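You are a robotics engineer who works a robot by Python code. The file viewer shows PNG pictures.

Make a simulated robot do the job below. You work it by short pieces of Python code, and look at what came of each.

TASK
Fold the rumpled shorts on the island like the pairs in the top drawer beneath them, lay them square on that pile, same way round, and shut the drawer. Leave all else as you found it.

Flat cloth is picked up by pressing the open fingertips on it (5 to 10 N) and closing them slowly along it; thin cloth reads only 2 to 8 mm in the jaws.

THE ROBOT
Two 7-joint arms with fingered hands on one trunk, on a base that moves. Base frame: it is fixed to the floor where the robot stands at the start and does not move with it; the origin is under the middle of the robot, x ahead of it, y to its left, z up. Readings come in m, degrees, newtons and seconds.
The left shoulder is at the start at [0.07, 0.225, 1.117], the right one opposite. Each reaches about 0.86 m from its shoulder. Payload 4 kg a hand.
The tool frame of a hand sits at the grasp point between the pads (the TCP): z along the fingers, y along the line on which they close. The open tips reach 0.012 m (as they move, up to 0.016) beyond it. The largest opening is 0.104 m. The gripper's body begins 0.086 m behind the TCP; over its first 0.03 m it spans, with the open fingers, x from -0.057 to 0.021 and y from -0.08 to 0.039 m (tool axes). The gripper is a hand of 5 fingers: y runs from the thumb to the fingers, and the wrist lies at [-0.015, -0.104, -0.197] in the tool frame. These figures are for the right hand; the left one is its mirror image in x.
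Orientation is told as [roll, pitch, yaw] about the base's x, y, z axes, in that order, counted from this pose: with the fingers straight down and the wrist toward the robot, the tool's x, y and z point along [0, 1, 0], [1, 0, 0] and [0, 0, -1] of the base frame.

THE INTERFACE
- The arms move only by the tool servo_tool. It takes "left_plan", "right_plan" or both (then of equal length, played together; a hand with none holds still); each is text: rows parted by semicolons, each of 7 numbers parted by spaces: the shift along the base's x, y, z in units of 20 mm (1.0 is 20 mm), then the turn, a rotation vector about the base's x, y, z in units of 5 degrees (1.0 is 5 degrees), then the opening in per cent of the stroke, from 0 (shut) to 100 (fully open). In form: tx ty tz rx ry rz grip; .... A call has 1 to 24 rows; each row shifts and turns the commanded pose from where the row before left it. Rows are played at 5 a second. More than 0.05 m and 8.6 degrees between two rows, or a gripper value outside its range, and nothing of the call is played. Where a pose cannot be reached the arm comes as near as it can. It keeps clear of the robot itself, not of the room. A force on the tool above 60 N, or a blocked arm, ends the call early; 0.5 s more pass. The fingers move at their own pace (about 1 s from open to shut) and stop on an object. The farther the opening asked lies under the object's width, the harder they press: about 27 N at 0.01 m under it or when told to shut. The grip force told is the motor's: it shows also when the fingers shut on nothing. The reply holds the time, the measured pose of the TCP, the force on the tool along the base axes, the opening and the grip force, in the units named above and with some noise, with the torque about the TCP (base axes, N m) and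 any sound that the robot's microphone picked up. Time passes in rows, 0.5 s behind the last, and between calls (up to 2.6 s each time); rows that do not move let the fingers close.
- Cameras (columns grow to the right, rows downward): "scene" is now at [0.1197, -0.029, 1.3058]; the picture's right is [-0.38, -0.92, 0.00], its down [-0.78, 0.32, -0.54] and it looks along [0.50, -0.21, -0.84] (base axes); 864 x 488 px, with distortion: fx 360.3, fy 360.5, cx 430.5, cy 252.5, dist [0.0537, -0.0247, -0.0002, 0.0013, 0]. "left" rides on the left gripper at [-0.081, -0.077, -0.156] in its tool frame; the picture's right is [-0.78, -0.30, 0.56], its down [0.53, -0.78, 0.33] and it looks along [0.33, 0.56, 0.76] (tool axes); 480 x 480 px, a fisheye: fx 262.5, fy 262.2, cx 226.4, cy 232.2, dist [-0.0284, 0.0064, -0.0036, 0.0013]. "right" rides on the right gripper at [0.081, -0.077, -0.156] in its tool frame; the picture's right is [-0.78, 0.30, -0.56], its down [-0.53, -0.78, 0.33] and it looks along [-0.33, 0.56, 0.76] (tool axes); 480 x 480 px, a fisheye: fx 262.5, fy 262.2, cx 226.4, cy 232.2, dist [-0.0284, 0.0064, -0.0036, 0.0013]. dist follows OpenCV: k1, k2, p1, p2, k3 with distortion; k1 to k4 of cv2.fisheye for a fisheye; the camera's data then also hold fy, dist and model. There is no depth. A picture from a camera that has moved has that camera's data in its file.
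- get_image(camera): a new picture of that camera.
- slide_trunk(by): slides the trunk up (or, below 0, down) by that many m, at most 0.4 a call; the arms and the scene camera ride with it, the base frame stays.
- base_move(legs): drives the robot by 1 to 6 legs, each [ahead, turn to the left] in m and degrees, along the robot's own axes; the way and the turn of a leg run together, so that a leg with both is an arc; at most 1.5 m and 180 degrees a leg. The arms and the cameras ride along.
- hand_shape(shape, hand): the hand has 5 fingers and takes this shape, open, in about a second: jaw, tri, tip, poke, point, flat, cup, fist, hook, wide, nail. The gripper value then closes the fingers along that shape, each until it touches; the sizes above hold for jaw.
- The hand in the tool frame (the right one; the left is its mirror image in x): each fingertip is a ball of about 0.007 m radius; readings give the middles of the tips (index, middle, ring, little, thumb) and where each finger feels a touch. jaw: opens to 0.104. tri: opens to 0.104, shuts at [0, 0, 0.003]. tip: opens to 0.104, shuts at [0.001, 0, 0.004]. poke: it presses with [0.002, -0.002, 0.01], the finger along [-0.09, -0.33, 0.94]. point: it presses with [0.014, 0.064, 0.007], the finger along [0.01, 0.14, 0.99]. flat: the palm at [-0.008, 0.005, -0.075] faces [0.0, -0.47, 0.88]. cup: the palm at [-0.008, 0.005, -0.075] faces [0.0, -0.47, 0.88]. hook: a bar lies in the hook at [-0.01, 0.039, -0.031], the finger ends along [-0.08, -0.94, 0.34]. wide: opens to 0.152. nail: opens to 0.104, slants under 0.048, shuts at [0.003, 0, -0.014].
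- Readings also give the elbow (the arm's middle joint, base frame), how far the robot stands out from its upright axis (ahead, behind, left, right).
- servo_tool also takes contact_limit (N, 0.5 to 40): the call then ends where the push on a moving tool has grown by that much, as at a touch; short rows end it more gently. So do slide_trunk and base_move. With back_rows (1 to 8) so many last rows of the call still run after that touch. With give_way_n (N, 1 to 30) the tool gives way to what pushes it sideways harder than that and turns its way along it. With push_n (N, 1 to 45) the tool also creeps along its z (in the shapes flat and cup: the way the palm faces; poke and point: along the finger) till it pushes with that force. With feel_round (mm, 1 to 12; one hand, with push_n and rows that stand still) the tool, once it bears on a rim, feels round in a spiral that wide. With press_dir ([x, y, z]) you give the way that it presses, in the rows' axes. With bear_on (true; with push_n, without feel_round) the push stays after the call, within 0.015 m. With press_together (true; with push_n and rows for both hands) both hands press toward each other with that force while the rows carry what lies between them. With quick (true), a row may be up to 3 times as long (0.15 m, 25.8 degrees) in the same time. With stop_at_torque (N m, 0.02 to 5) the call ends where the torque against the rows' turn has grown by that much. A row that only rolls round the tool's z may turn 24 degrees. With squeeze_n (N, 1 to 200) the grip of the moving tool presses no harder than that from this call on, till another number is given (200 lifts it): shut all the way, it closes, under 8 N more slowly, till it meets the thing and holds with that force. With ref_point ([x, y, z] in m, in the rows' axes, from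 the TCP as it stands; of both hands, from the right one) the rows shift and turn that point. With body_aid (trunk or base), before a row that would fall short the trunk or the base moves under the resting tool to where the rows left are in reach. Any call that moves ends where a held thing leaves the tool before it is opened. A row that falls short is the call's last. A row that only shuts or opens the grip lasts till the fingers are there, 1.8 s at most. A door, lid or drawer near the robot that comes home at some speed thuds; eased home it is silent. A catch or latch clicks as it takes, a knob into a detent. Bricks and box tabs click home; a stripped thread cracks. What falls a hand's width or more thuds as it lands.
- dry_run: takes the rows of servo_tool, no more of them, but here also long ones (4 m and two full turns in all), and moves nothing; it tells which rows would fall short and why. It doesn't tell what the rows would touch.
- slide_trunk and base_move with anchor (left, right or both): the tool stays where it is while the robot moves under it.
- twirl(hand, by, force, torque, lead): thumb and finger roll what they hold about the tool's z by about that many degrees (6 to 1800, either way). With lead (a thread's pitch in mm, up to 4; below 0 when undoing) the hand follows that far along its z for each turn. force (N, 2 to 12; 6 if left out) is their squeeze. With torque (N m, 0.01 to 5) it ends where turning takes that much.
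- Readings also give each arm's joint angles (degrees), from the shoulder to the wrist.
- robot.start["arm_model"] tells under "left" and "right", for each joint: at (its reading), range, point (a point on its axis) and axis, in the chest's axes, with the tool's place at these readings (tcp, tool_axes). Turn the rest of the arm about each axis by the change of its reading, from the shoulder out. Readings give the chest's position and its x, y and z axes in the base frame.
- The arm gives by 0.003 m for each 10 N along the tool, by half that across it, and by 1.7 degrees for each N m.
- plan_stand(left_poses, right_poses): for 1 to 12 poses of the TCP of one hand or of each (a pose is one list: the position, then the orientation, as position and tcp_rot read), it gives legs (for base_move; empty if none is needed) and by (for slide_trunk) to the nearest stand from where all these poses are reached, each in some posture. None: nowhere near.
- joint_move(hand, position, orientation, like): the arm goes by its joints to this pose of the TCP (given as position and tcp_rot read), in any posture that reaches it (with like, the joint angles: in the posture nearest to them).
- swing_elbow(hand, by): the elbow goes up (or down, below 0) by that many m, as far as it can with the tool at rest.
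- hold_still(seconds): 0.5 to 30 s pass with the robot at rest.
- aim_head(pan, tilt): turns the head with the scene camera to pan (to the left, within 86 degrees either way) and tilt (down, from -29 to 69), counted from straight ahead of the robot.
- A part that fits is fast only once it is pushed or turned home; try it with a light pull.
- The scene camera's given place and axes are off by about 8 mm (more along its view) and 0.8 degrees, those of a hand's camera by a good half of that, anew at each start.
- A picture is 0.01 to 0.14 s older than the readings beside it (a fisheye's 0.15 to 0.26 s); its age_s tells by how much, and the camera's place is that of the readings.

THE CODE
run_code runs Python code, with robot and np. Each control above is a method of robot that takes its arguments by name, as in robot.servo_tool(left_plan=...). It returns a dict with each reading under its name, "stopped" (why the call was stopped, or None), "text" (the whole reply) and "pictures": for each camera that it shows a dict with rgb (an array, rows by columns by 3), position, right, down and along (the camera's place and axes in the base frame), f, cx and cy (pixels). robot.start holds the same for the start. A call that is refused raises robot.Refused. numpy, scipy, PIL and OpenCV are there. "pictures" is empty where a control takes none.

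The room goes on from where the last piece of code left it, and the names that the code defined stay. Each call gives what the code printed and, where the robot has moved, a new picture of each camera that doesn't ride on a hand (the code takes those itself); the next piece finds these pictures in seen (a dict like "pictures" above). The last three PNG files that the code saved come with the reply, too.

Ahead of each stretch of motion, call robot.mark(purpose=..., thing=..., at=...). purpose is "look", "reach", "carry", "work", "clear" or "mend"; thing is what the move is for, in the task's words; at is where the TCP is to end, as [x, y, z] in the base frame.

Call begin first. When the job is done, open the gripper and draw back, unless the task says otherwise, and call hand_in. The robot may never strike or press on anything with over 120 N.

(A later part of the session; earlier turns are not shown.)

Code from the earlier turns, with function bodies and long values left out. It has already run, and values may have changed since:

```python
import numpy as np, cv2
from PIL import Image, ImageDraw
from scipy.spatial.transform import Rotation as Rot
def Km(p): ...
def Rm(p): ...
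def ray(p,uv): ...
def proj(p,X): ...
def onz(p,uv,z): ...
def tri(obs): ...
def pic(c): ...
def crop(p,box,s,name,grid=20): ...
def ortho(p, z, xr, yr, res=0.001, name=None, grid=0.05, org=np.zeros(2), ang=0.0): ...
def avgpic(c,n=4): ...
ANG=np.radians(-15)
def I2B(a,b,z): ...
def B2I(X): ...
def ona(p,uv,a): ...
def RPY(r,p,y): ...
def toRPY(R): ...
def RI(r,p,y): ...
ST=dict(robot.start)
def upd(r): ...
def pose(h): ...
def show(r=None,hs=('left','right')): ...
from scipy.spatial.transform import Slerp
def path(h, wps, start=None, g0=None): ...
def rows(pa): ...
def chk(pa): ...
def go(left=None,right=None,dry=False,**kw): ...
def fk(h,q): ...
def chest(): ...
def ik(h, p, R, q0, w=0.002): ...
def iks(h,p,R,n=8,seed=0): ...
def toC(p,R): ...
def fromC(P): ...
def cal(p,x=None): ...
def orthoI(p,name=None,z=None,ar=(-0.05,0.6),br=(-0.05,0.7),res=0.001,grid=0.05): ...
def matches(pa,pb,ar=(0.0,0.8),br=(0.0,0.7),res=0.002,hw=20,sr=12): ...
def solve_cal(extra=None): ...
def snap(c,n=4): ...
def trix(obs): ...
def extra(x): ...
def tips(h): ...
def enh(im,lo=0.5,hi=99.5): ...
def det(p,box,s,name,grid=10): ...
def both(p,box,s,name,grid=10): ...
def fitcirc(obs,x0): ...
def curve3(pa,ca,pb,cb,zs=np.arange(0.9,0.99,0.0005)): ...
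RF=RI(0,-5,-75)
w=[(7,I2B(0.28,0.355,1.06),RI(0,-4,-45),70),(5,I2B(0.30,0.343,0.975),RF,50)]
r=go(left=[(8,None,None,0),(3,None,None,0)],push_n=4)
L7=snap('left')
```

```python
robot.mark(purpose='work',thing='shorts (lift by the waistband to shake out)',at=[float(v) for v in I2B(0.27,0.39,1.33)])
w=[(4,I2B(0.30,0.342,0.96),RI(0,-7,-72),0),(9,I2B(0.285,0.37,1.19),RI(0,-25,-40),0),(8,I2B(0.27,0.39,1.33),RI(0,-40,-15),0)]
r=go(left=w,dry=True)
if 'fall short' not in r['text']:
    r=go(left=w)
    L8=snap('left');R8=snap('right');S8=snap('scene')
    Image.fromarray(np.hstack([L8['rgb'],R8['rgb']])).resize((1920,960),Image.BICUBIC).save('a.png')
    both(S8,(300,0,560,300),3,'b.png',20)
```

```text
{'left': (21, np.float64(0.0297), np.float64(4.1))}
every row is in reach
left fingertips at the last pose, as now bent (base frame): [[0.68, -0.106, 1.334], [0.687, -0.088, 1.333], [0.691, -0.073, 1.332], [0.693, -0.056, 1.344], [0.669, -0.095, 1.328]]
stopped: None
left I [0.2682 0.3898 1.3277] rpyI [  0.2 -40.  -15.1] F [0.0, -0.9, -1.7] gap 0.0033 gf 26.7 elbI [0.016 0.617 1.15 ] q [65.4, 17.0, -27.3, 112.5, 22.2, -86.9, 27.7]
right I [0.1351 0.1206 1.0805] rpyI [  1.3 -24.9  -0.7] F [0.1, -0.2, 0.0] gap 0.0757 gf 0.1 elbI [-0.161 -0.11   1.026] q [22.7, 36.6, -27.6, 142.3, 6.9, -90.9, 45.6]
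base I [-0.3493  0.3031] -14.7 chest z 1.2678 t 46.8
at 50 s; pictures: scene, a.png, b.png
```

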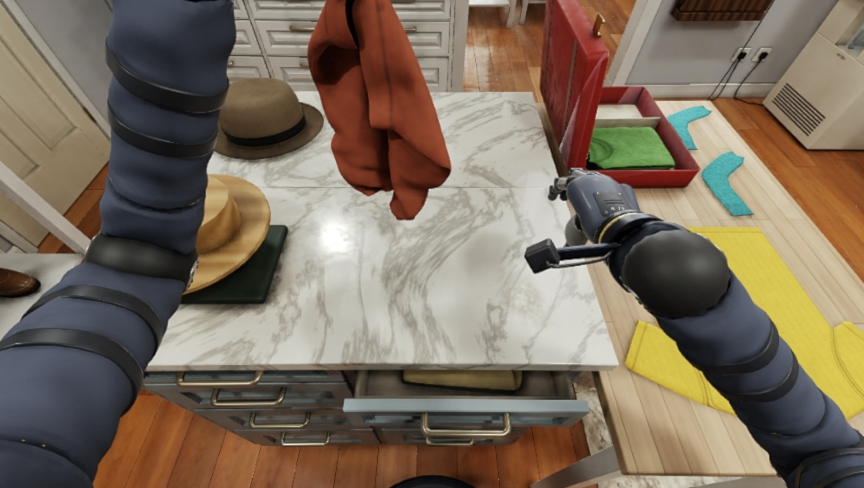

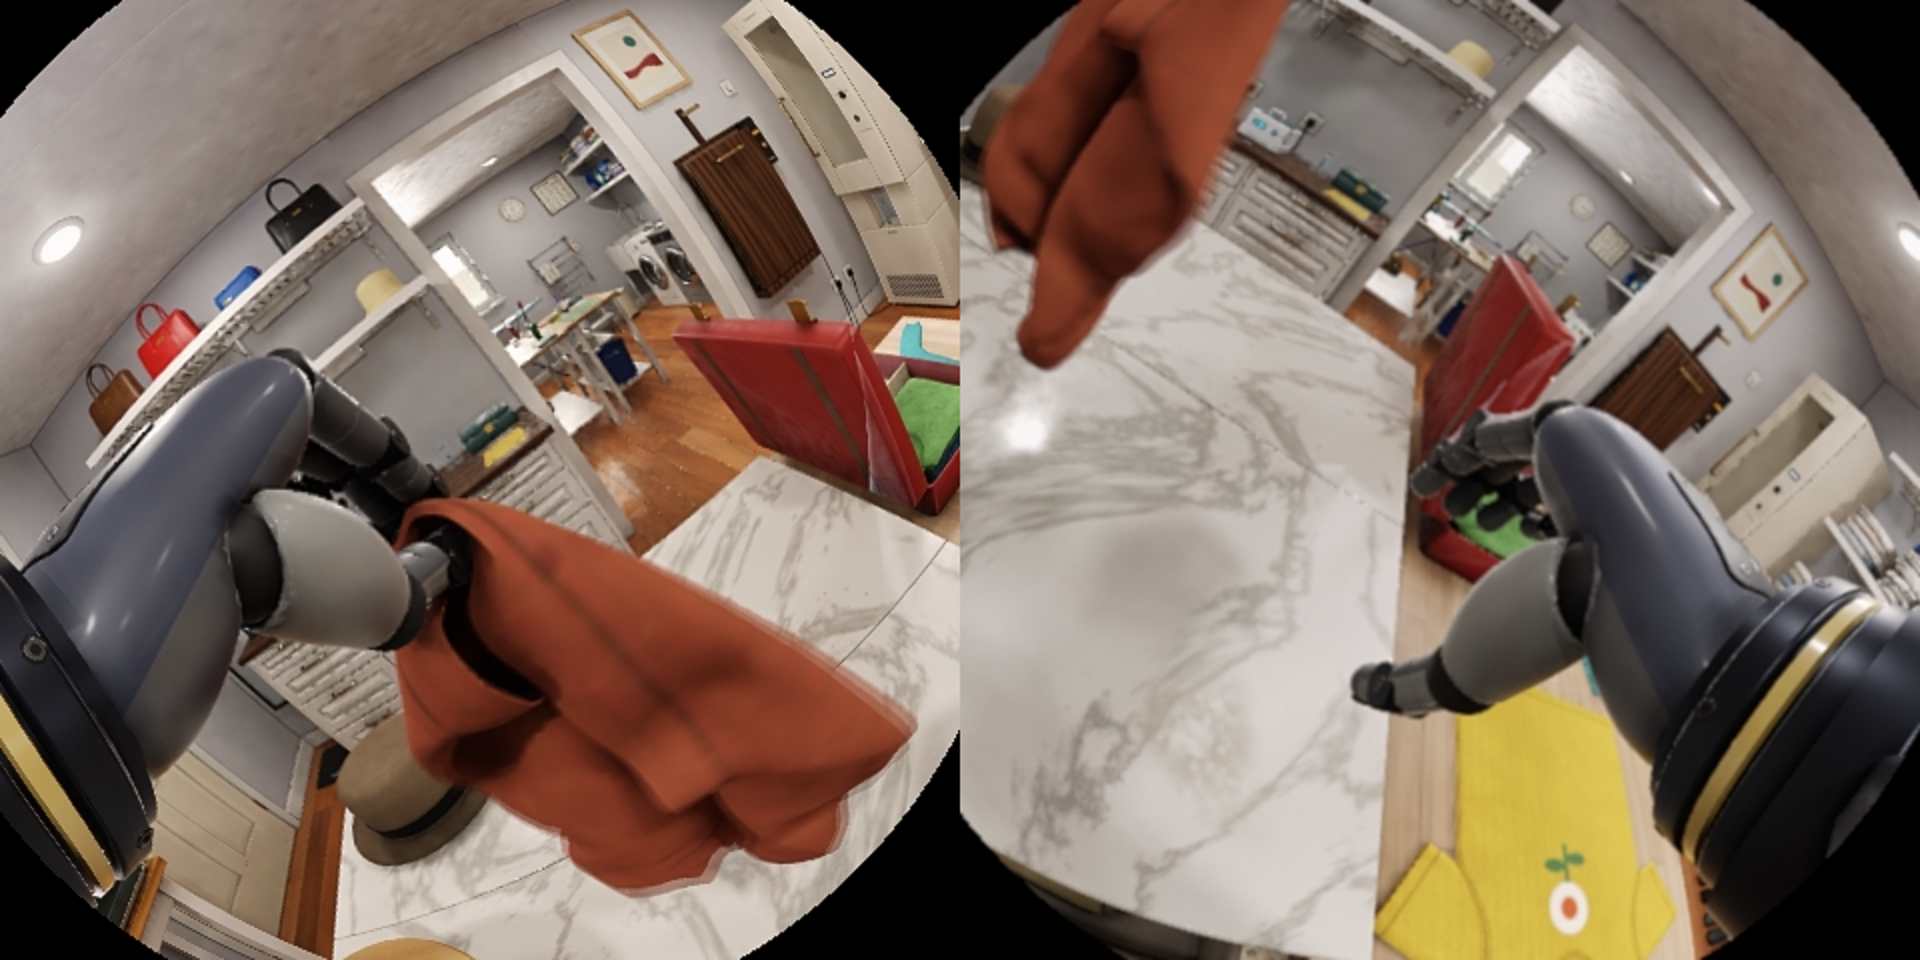

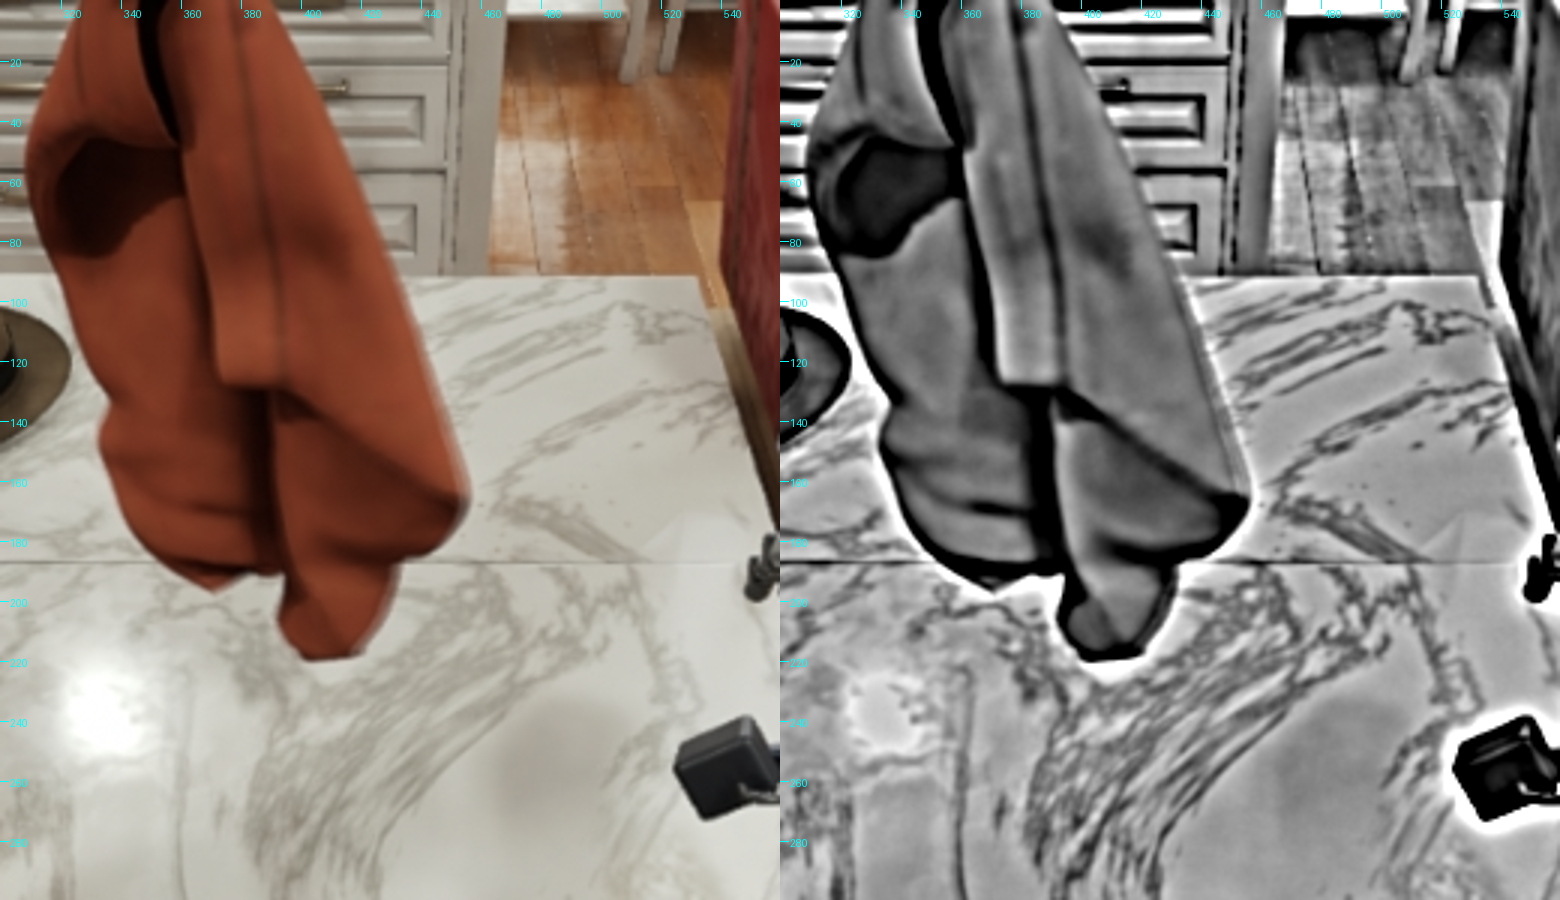

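```python
L8=snap('left');R8=snap('right');S8=snap('scene')
both(L8,(180,230,470,460),3,'a.png',20)
both(S8,(295,0,470,230),5,'b.png',20)
both(R8,(0,0,180,200),5,'c.png',20)
```

```text
at 50 s; pictures: a.png, b.png, c.png
```

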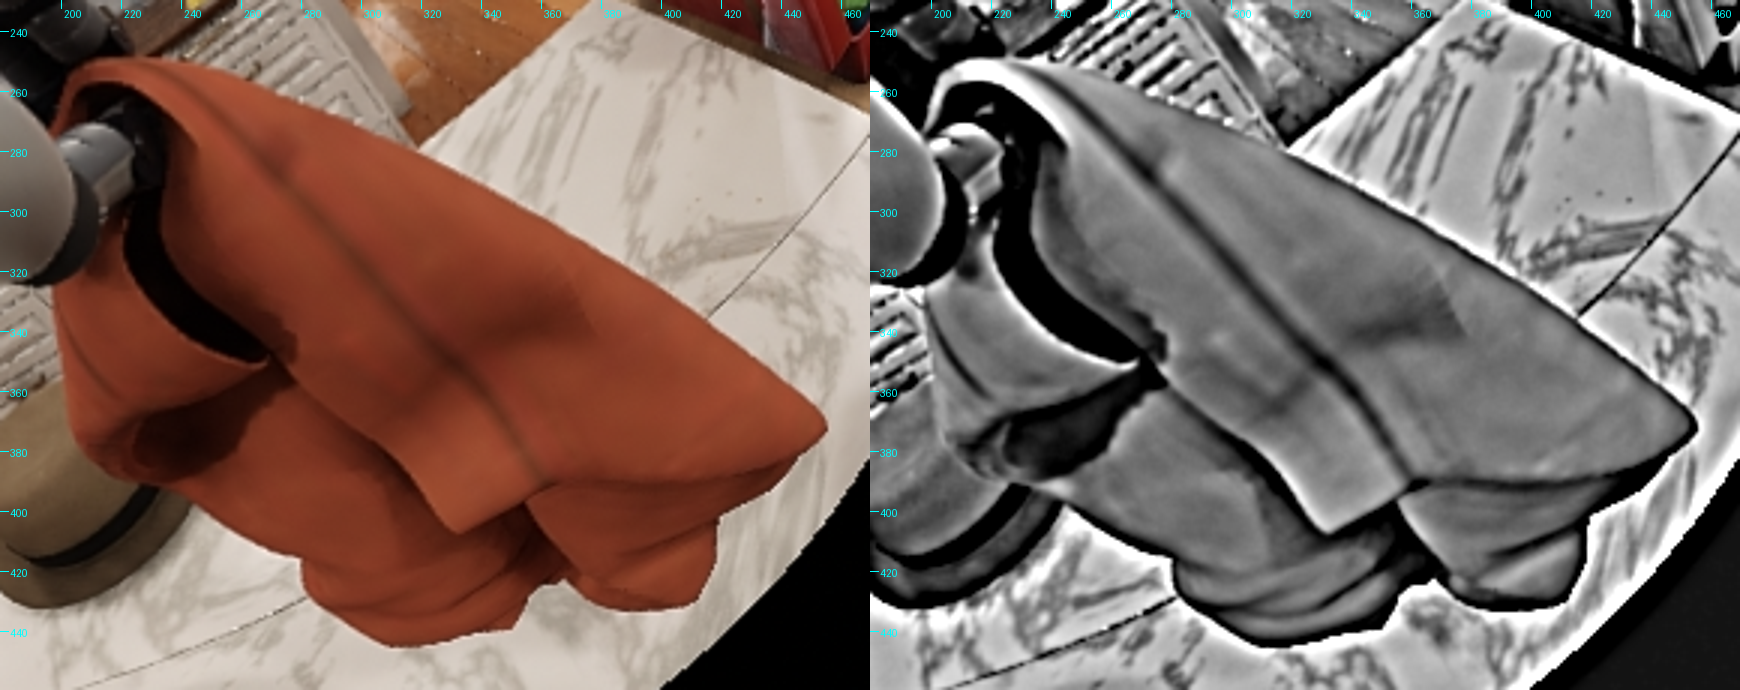

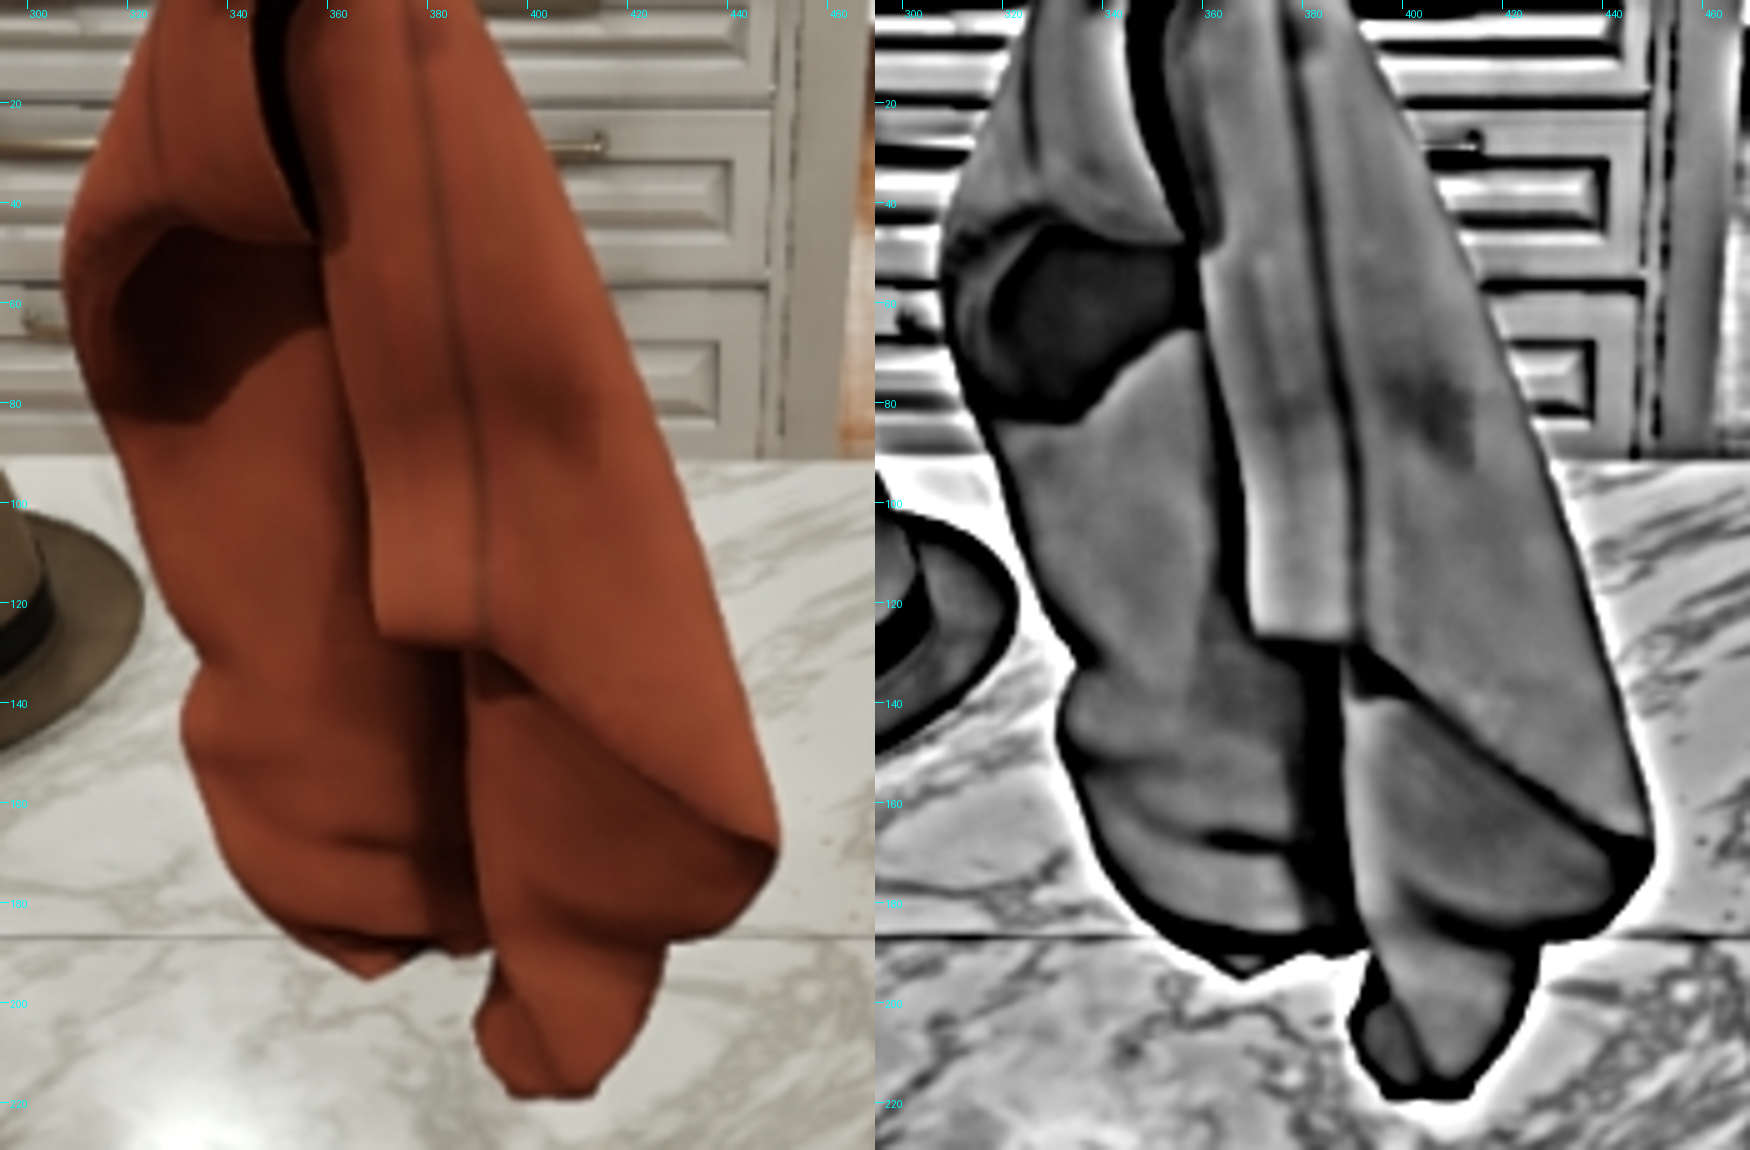

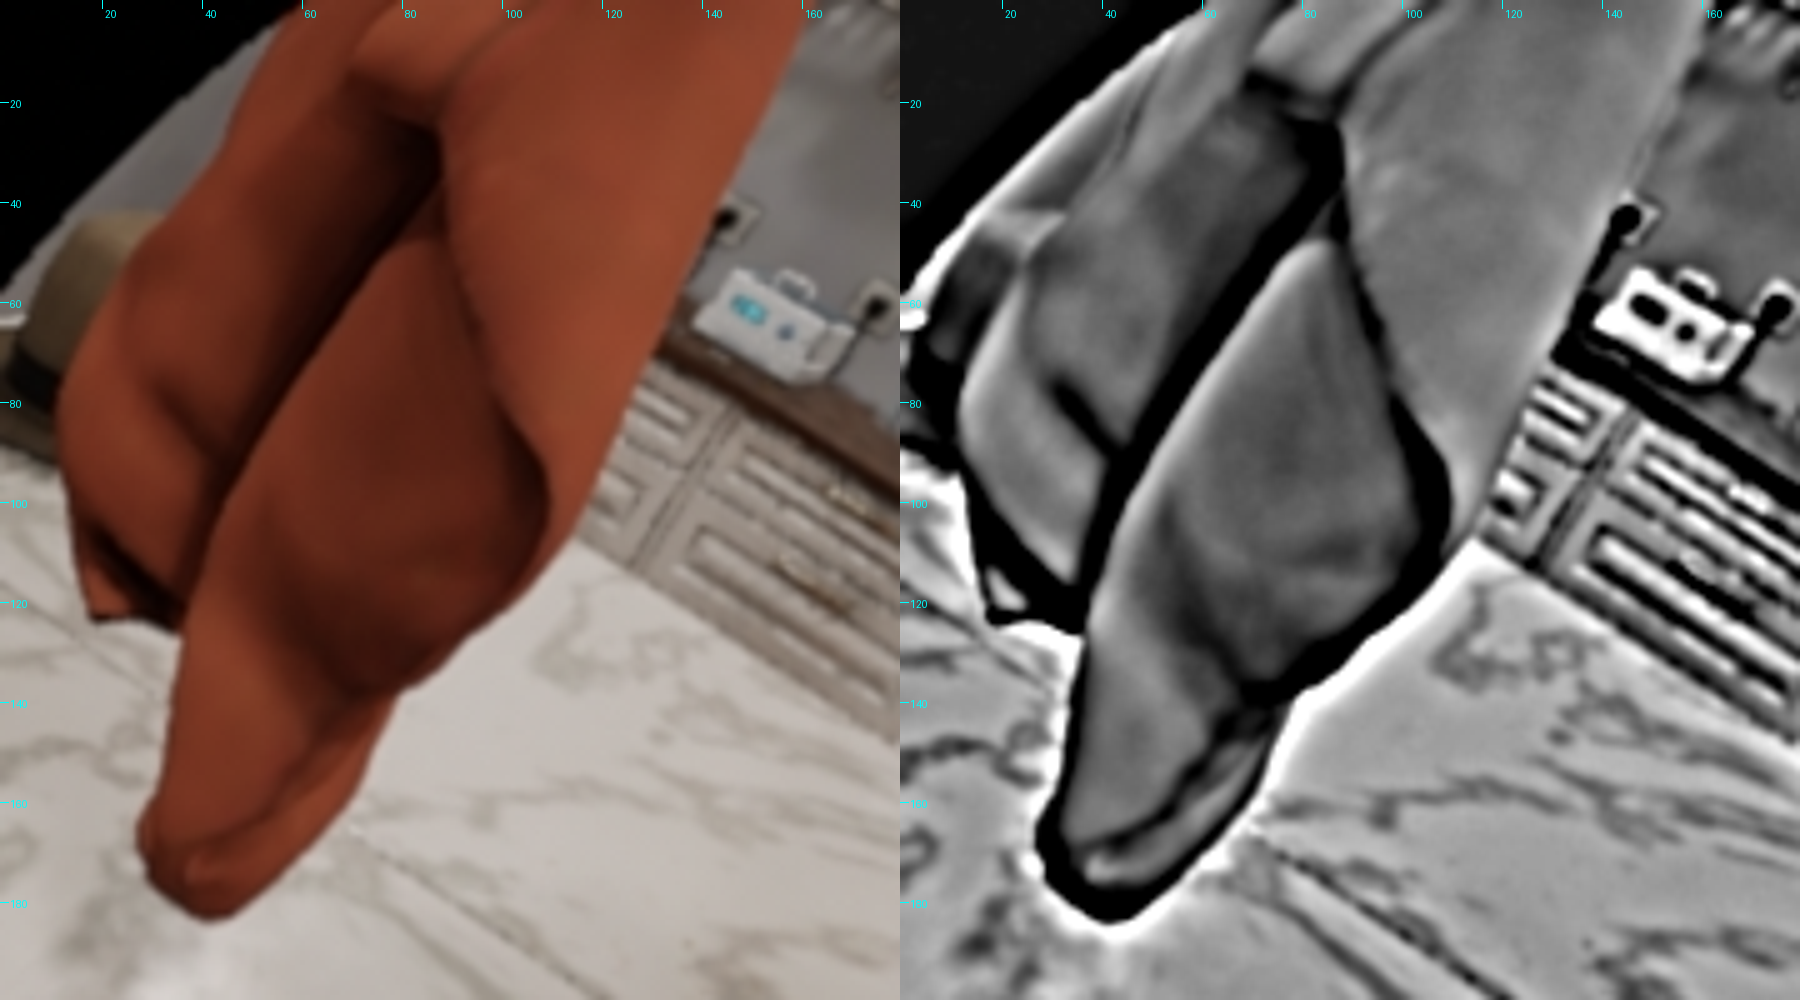

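```python
feat={'W2edge':[(L8,(331,407)),(S8,(371,126)),(R8,(69,15))],
'W2line':[(L8,(360,391)),(S8,(391,128)),(R8,(87,23))],
'sidefold':[(L8,(455,372)),(S8,(450,169)),(R8,(110,100))],
'W1':[(L8,(268,349)),(S8,(357,47))],
'spot':[(L8,(274,284)),(S8,(379,6))],
'dent':[(L8,(331,349)),(S8,(389,80))],
'low':[(S8,(405,218)),(R8,(42,183))],
'hemL':[(S8,(368,195)),(R8,(18,123)),(L8,(350,439))]}
for k,o in feat.items():
    X,e=tri([(cal(p),uv) for p,uv in o]); print(k,B2I(X),np.abs(e).max())
zs=np.arange(1.0,1.35,0.0005)
print('edge');curve3(L8,[(240,310),(258,336),(282,359),(305,374),(318,392),(331,407)],S8,[(353,0),(353,20),(359,48),(364,70),(368,95),(371,126)],zs)
print('line');curve3(L8,[(270,286),(300,318),(331,349),(347,370),(360,391)],S8,[(376,0),(381,35),(386,65),(390,90),(391,128)],zs)
print('side');curve3(L8,[(380,389),(410,389),(440,382)],S8,[(391,128),(410,144),(430,159),(449,169)],zs)
print('ridge');curve3(L8,[(300,272),(350,295),(400,326),(440,358)],S8,[(389,0),(410,48),(430,100),(443,140),(450,169)],zs)
print(B2I(tips('left')))
```

```text
W2edge [0.2336 0.3871 1.1743] 2.6
W2line [0.2302 0.358  1.1743] 2.1
sidefold [0.1921 0.2753 1.1335] 1.8
W1 [0.2374 0.3897 1.278 ] 1.5
spot [0.237  0.3589 1.3185] 1.1
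dent [0.2399 0.3562 1.238 ] 0.9
low [0.2776 0.3539 0.9445] 0.3
hemL [0.2529 0.4115 1.0252] 1.7
edge
(240, 310) [0.2439 0.3877 1.3135] 0.0
(258, 336) [0.2236 0.3852 1.303 ] 0.1
(282, 359) [0.2134 0.3819 1.2855] 0.1
(305, 374) [0.2315 0.3832 1.24  ] 0.1
(318, 392) [0.1989 0.3772 1.255 ] 0.1
(331, 407) [0.1847 0.3745 1.2525] 0.0
line
(270, 286) [0.3278 0.3713 1.2685] 0.1
(300, 318) [0.3501 0.37   1.195 ] 0.0
(331, 349) [0.2678 0.3588 1.2065] 0.1
(347, 370) [0.2428 0.3575 1.1965] 0.1
(360, 391) [0.2244 0.3585 1.1805] 1.1
side
(380, 389) [0.2177 0.3433 1.1715] 0.2
(410, 389) [0.1996 0.3224 1.1655] 0.1
(440, 382) [0.1881 0.2967 1.1525] 0.2
ridge
(300, 272) [0.2589 0.3422 1.301 ] 0.1
(350, 295) [0.2079 0.3295 1.2995] 0.1
(400, 326) [0.2155 0.307  1.235 ] 0.0
(440, 358) [0.2085 0.281  1.1515] 0.1
[[0.2826 0.3856 1.3331]
 [0.2769 0.3988 1.3297]
 [0.2788 0.4149 1.3296]
 [0.2759 0.4312 1.3396]
 [0.2678 0.3851 1.3299]]
at 50 s; pictures: none, as the robot has not moved
```

```python
def follow(h,poses,q=None,verbose=True):
    q=np.array(ST[h+'_joint angles']) if q is None else q
    for p,R in poses:
        q,e,er,m=ik(h,*toC(p,R),q)
        if verbose: print(B2I(p).round(2),q.round(),'err',round(e,3),round(er,1),'margin',round(m),'elbow,wrist',B2I(fromC(fk(h,q)[2][[3,5]])).round(2).tolist())
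    return q
for G in ([0.12,0.33,1.34],[0.08,0.33,1.34]):
    follow('left',[(I2B(*(np.array([0.27,0.39,1.33])*(1-s)+np.array(G)*s)),RI(0,-40,-15-135*s)) for s in (0.25,0.5,0.7,0.8,0.9,1)])
    r=go(left=[(22,I2B(*G),RI(0,-40,-145),0)],dry=True)
def Rzy(z,y):
    # tool axes from z and y given in island axes
    Rz=Rot.from_euler('z',ANG).as_matrix(); z=Rz@np.array(z,float); z/=np.linalg.norm(z); y=Rz@np.array(y,float); y-=z*(y@z); y/=np.linalg.norm(y)
    return np.c_[np.cross(y,z),y,z]
def dirv(az,el=0): az,el=np.radians([az,el]); return np.array([np.cos(az)*np.cos(el),np.sin(az)*np.cos(el),np.sin(el)])
p0,R0_=pose('right')
for az in (110,125,140):
    Rg=Rzy(dirv(az),dirv(az-90)); sl=Slerp([0,1],Rot.from_matrix([R0_,Rg])); print(az,np.degrees(Rot.from_matrix(Rg@R0_.T).magnitude()))
    follow('right',[(p0*(1-s)+I2B(0.15,0.28,1.2)*s,sl(s).as_matrix()) for s in (0.33,0.66,1)])
```

```text
[0.23 0.38 1.33] [ 71.  36. -34. 106.  73. -60.   8.] err 0.0 0.0 margin 38 elbow,wrist [[-0.02, 0.72, 1.19], [0.11, 0.54, 1.42]]
[0.19 0.36 1.34] [ 72.  29. -30.  87. 110. -73. -30.] err 0.0 0.0 margin 42 elbow,wrist [[0.0, 0.68, 1.2], [0.18, 0.57, 1.42]]
[0.17 0.35 1.34] [ 79.  21. -34.  68. 128. -92. -48.] err 0.0 0.0 margin 23 elbow,wrist [[0.03, 0.64, 1.23], [0.25, 0.54, 1.42]]
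[0.15 0.34 1.34] [  84.   16.  -39.   58.  136. -103.  -56.] err 0.0 0.0 margin 12 elbow,wrist [[0.04, 0.61, 1.25], [0.28, 0.51, 1.42]]
[0.14 0.34 1.34] [  88.   10.  -44.   48.  143. -114.  -62.] err 0.0 0.0 margin 1 elbow,wrist [[0.04, 0.57, 1.27], [0.3, 0.47, 1.42]]
[0.12 0.33 1.34] [  96.   12.  -68.   48.  164. -115.  -73.] err 0.014 2.5 margin 0 elbow,wrist [[0.04, 0.58, 1.31], [0.29, 0.43, 1.42]]
{'left': (22, np.float64(0.0073), np.float64(5.9))}
every row is in reach
left fingertips at the last pose, as now bent (base frame): [[0.499, -0.117, 1.347], [0.512, -0.125, 1.344], [0.519, -0.139, 1.343], [0.531, -0.151, 1.354], [0.511, -0.109, 1.343]]
[0.22 0.38 1.33] [ 70.  37. -33. 108.  72. -61.  10.] err 0.0 0.0 margin 36 elbow,wrist [[-0.02, 0.72, 1.19], [0.1, 0.54, 1.42]]
[0.18 0.36 1.34] [ 71.  31. -29.  92. 110. -72. -27.] err 0.0 0.0 margin 43 elbow,wrist [[-0.01, 0.69, 1.19], [0.16, 0.57, 1.42]]
[0.14 0.35 1.34] [ 76.  23. -32.  77. 128. -90. -44.] err 0.0 0.0 margin 25 elbow,wrist [[0.02, 0.65, 1.21], [0.22, 0.54, 1.42]]
[0.12 0.34 1.34] [ 80.  19. -36.  70. 136. -99. -50.] err 0.0 0.0 margin 16 elbow,wrist [[0.03, 0.62, 1.23], [0.24, 0.51, 1.42]]
[0.1  0.34 1.34] [  83.   14.  -41.   63.  144. -108.  -55.] err 0.0 0.0 margin 7 elbow,wrist [[0.04, 0.6, 1.25], [0.26, 0.47, 1.42]]
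[0.08 0.33 1.34] [  88.   10.  -50.   57.  154. -115.  -61.] err 0.0 0.0 margin 0 elbow,wrist [[0.04, 0.57, 1.27], [0.27, 0.42, 1.42]]
{'left': (22, np.float64(0.009), np.float64(5.9))}
every row is in reach
left fingertips at the last pose, as now bent (base frame): [[0.46, -0.106, 1.347], [0.472, -0.114, 1.344], [0.48, -0.128, 1.343], [0.491, -0.14, 1.354], [0.472, -0.098, 1.343]]
110 97.42617430875671
[0.14 0.17 1.12] [ 41.  56. -36. 134.  47. -64.  70.] err 0.0 0.0 margin 10 elbow,wrist [[-0.14, -0.19, 1.13], [0.0, 0.06, 1.25]]
[0.14 0.23 1.16] [ 42.  54. -37. 122.  79. -43.  61.] err 0.0 0.0 margin 22 elbow,wrist [[-0.13, -0.18, 1.13], [0.06, 0.03, 1.24]]
[0.15 0.28 1.2 ] [ 30.  26. -18. 108.  97. -54.  46.] err 0.0 0.0 margin 36 elbow,wrist [[-0.11, -0.06, 1.02], [0.12, 0.06, 1.19]]
125 103.59252429362968
[0.14 0.17 1.12] [ 41.  55. -34. 131.  55. -65.  61.] err 0.0 0.0 margin 13 elbow,wrist [[-0.14, -0.18, 1.13], [0.02, 0.05, 1.26]]
[0.14 0.23 1.16] [ 43.  47. -32. 113.  93. -55.  44.] err 0.0 0.0 margin 31 elbow,wrist [[-0.11, -0.16, 1.11], [0.1, 0.02, 1.25]]
[0.15 0.28 1.2 ] [ 38.  22. -19.  94. 111. -69.  34.] err 0.0 0.0 margin 45 elbow,wrist [[-0.08, -0.04, 1.04], [0.18, 0.06, 1.19]]
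140 110.98595316972538
[0.14 0.17 1.12] [ 46.  56. -37. 128.  63. -65.  55.] err 0.0 0.0 margin 16 elbow,wrist [[-0.13, -0.19, 1.14], [0.04, 0.04, 1.27]]
[0.14 0.23 1.16] [ 48.  44. -34. 104. 103. -65.  33.] err 0.0 0.0 margin 40 elbow,wrist [[-0.08, -0.14, 1.12], [0.14, 0.02, 1.25]]
[0.15 0.28 1.2 ] [ 47.  19. -26.  78. 121. -82.  25.] err 0.0 0.0 margin 33 elbow,wrist [[-0.04, -0.02, 1.07], [0.23, 0.07, 1.19]]
at 50 s; pictures: scene
```

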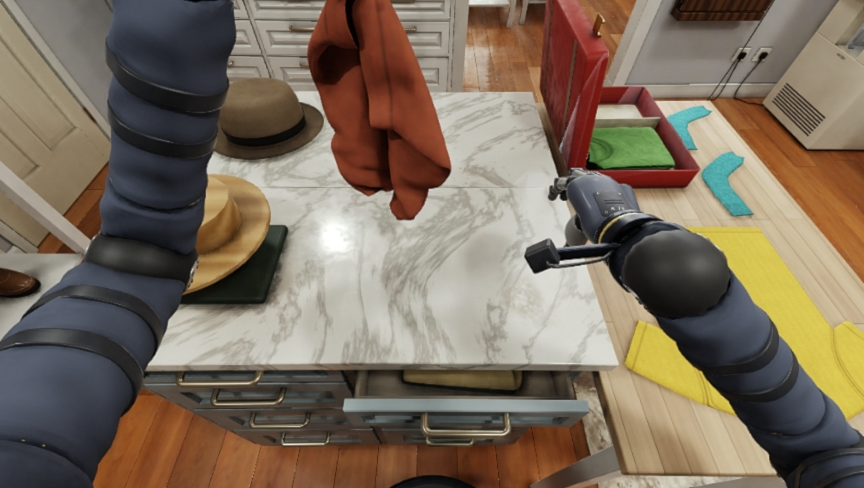

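```python
Rg=Rzy(dirv(130),dirv(40))
robot.mark(purpose='reach',thing='shorts (other waistband corner)',at=[float(v) for v in I2B(0.13,0.37,1.2)])
p0,R0_=pose('right'); sl=Slerp([0,1],Rot.from_matrix([R0_,Rg]))
wl=[(2,I2B(0.265,0.388,1.332),RI(0,-40,-21),0),(17,I2B(0.125,0.345,1.34),RI(0,-40,-130),0),(4,I2B(0.11,0.34,1.34),RI(0,-40,-140),0)]
wr=[(10,I2B(0.19,0.14,1.14),sl(0.45).as_matrix(),65),(13,I2B(0.225,0.25,1.195),Rg,55)]
r=go(left=wl,right=wr,dry=True)
if 'fall short' not in r['text']:
    r=go(left=wl,right=wr)
```

```text
{'left': (23, np.float64(0.0111), np.float64(6.4)), 'right': (23, np.float64(0.0126), np.float64(4.8))}
every row is in reach
left fingertips at the last pose, as now bent (base frame): [[0.493, -0.106, 1.346], [0.506, -0.113, 1.343], [0.514, -0.126, 1.342], [0.527, -0.137, 1.353], [0.504, -0.097, 1.342]]
right fingertips at the last pose, as now bent (base frame): [[0.631, -0.195, 1.201], [0.632, -0.194, 1.184], [0.634, -0.198, 1.167], [0.639, -0.21, 1.153], [0.552, -0.233, 1.194]]
stopped: None
left I [0.1107 0.3409 1.3411] rpyI [  -0.1  -39.7 -139.7] F [-0.2, 0.0, -1.8] gap 0.0005 gf 26.9 elbI [0.046 0.57  1.253] q [84.8, 9.8, -37.3, 54.9, 141.0, -114.9, -55.9]
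right I [0.2238 0.2522 1.1952] rpyI [89.9  0.1 39.9] F [0.3, 0.4, 0.4] gap 0.0562 gf 0.1 elbI [-0.018  0.015  1.076] q [49.9, 11.7, -10.4, 65.2, 106.0, -88.1, 23.6]
base I [-0.3493  0.3031] -14.7 chest z 1.2677 t 55.5
at 56 s; pictures: scene
```

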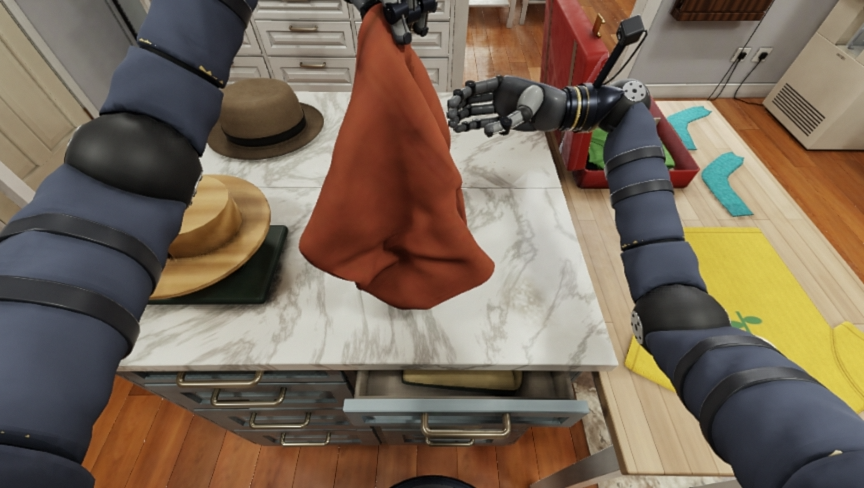

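```python
L9=snap('left');R9=snap('right');S9=snap('scene')
crop(L9,(0,0,480,480),2,'a.png',40);crop(R9,(0,0,480,480),2,'b.png',40);both(S9,(280,0,600,330),3,'c.png',20)
```

```text
at 58 s; pictures: a.png, b.png, c.png
```

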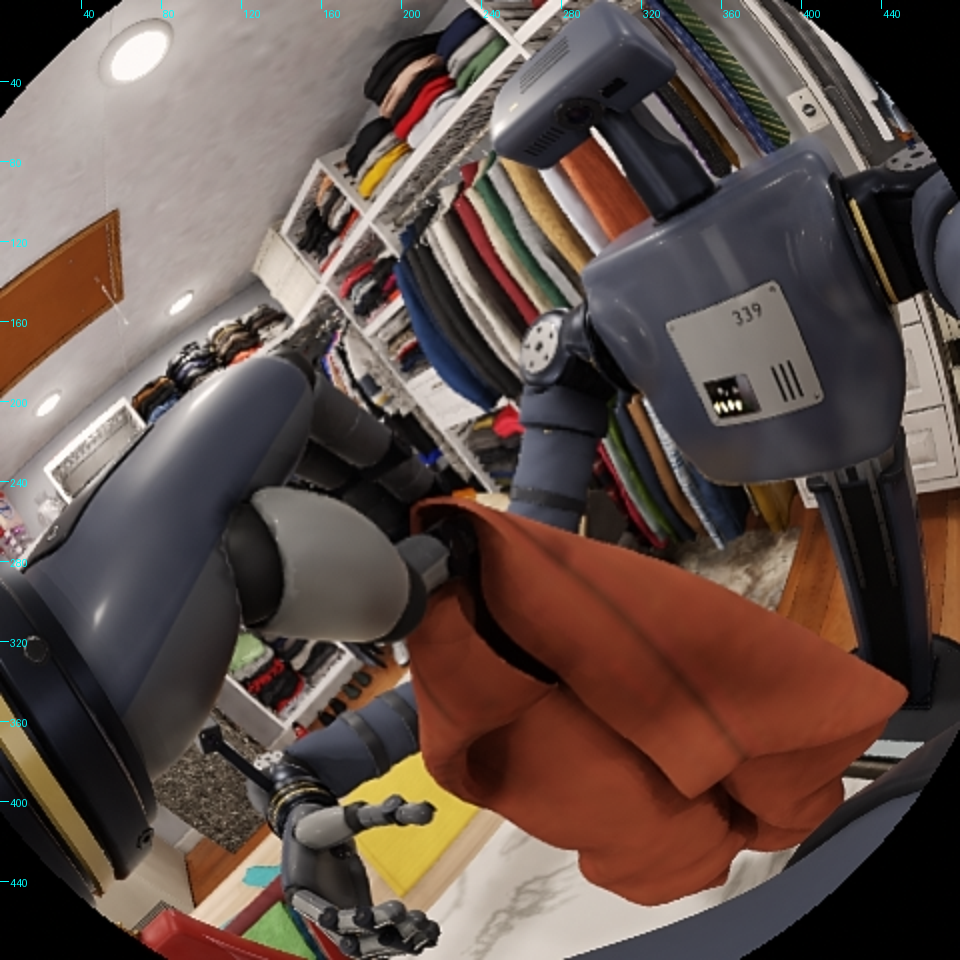

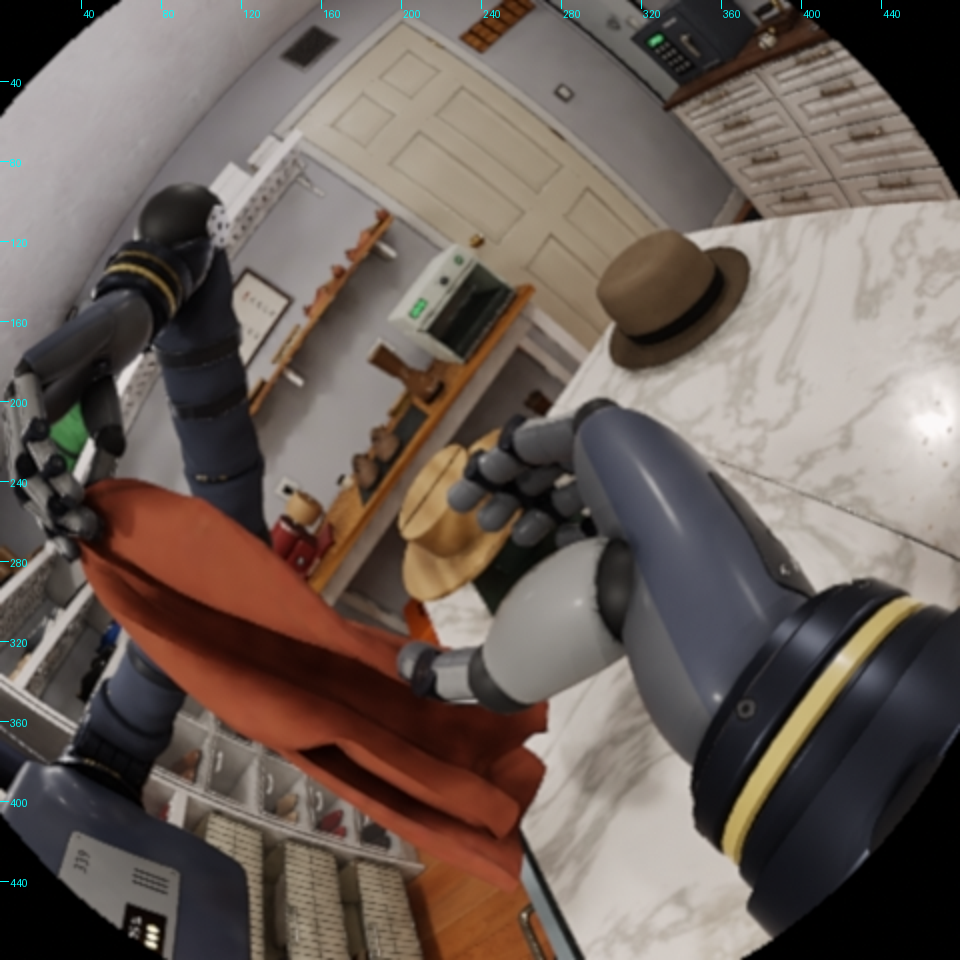

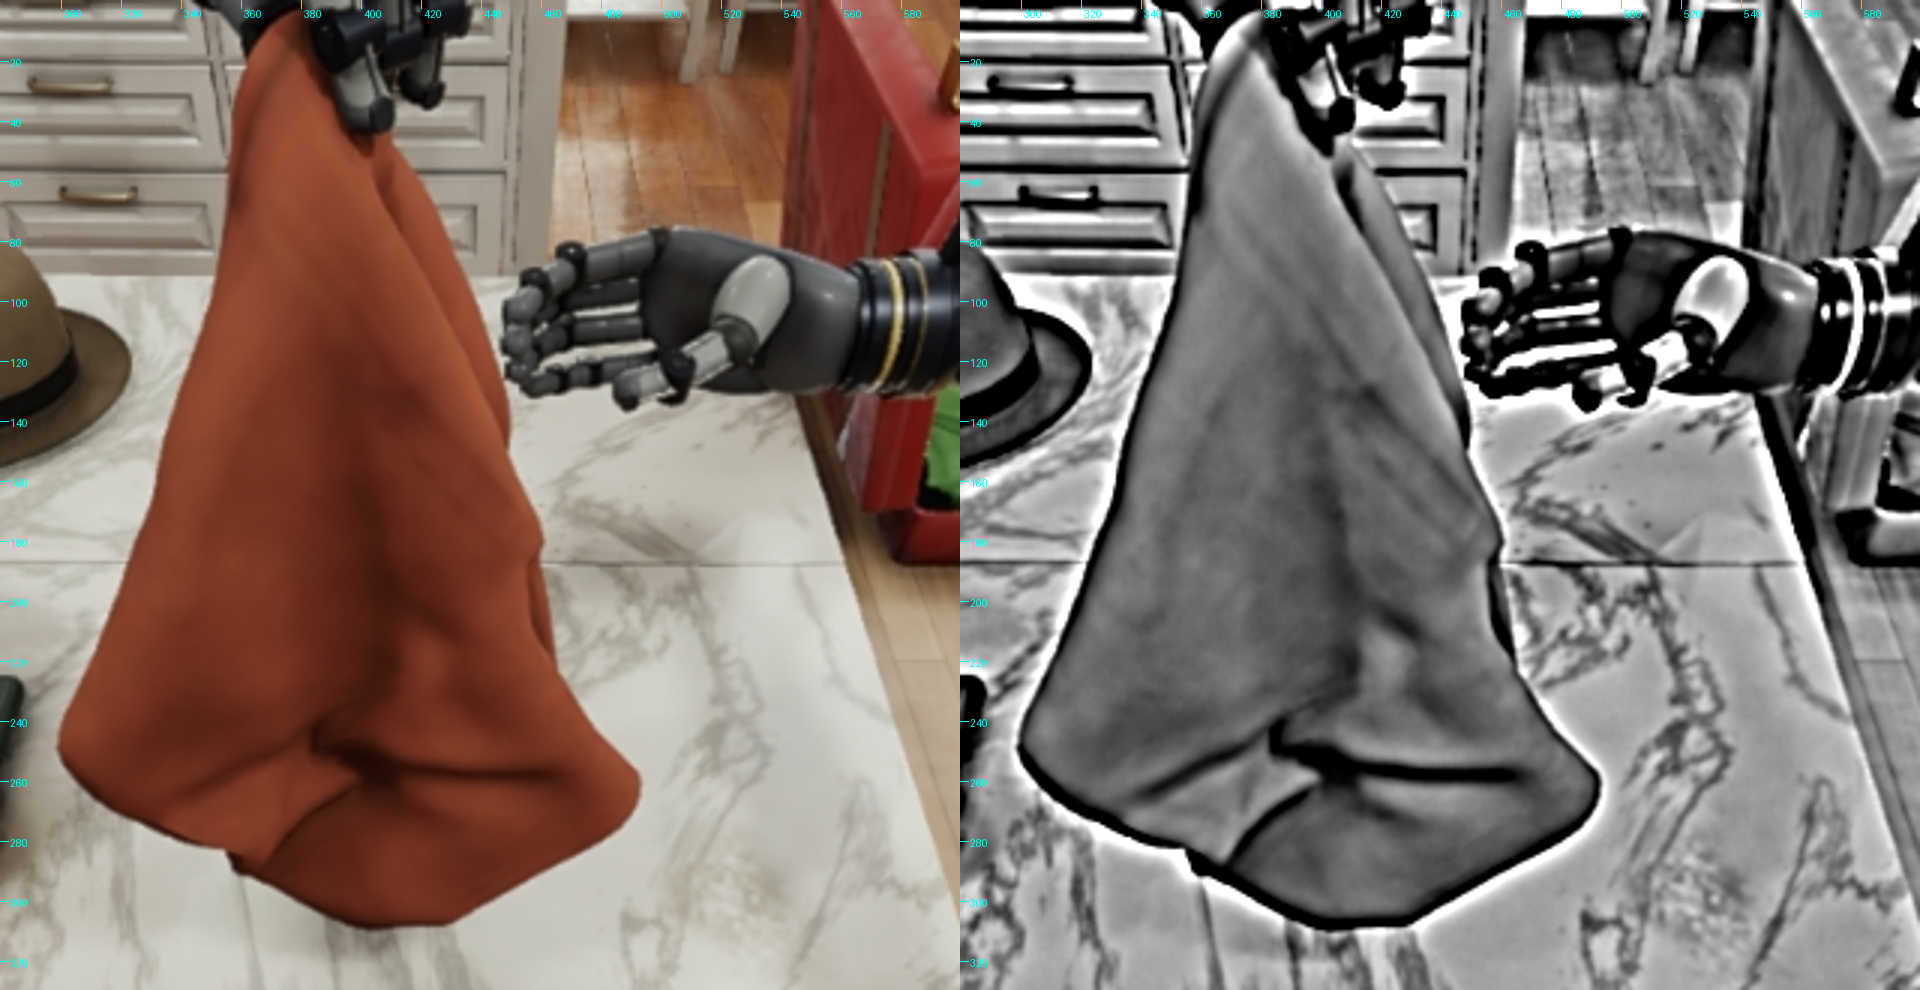

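```python
L9=snap('left');R9=snap('right');S9=snap('scene')
both(L9,(190,240,470,470),3,'a.png',20)
W=onz(cal(L9),[(348,399),(373,380)],1.187); print(B2I(W), proj(cal(R9),W))
im=crop(R9,(20,220,300,460),5,'b.png',20); d=ImageDraw.Draw(im)
for uv in [(348,399),(373,380),(277,342),(453,347)]:
    X=np.vstack([onz(cal(L9),[uv],z) for z in np.arange(1.13,1.31,0.02)]); 
    for (u,v),z in zip(proj(cal(R9),X),np.arange(1.13,1.31,0.02)): d.text(((u-20)*5,(v-220)*5),f'.{z:.2f}',fill=(0,255,0))
im.save('b.png'); print(B2I(tips('right')),B2I(tips('left')))
```

```text
[[0.1157 0.3862 1.187 ]
 [0.0921 0.4012 1.187 ]] [[156.4275 310.1488]
 [148.2499 316.6902]]
[[0.2482 0.2773 1.2005]
 [0.2485 0.2788 1.184 ]
 [0.2521 0.2757 1.1685]
 [0.2609 0.2671 1.1535]
 [0.1942 0.2323 1.1953]] [[0.0967 0.3324 1.3466]
 [0.1182 0.332  1.3412]
 [0.126  0.3185 1.3427]
 [0.1407 0.3118 1.3538]
 [0.1057 0.3438 1.344 ]]
at 58 s; pictures: a.png, b.png
```

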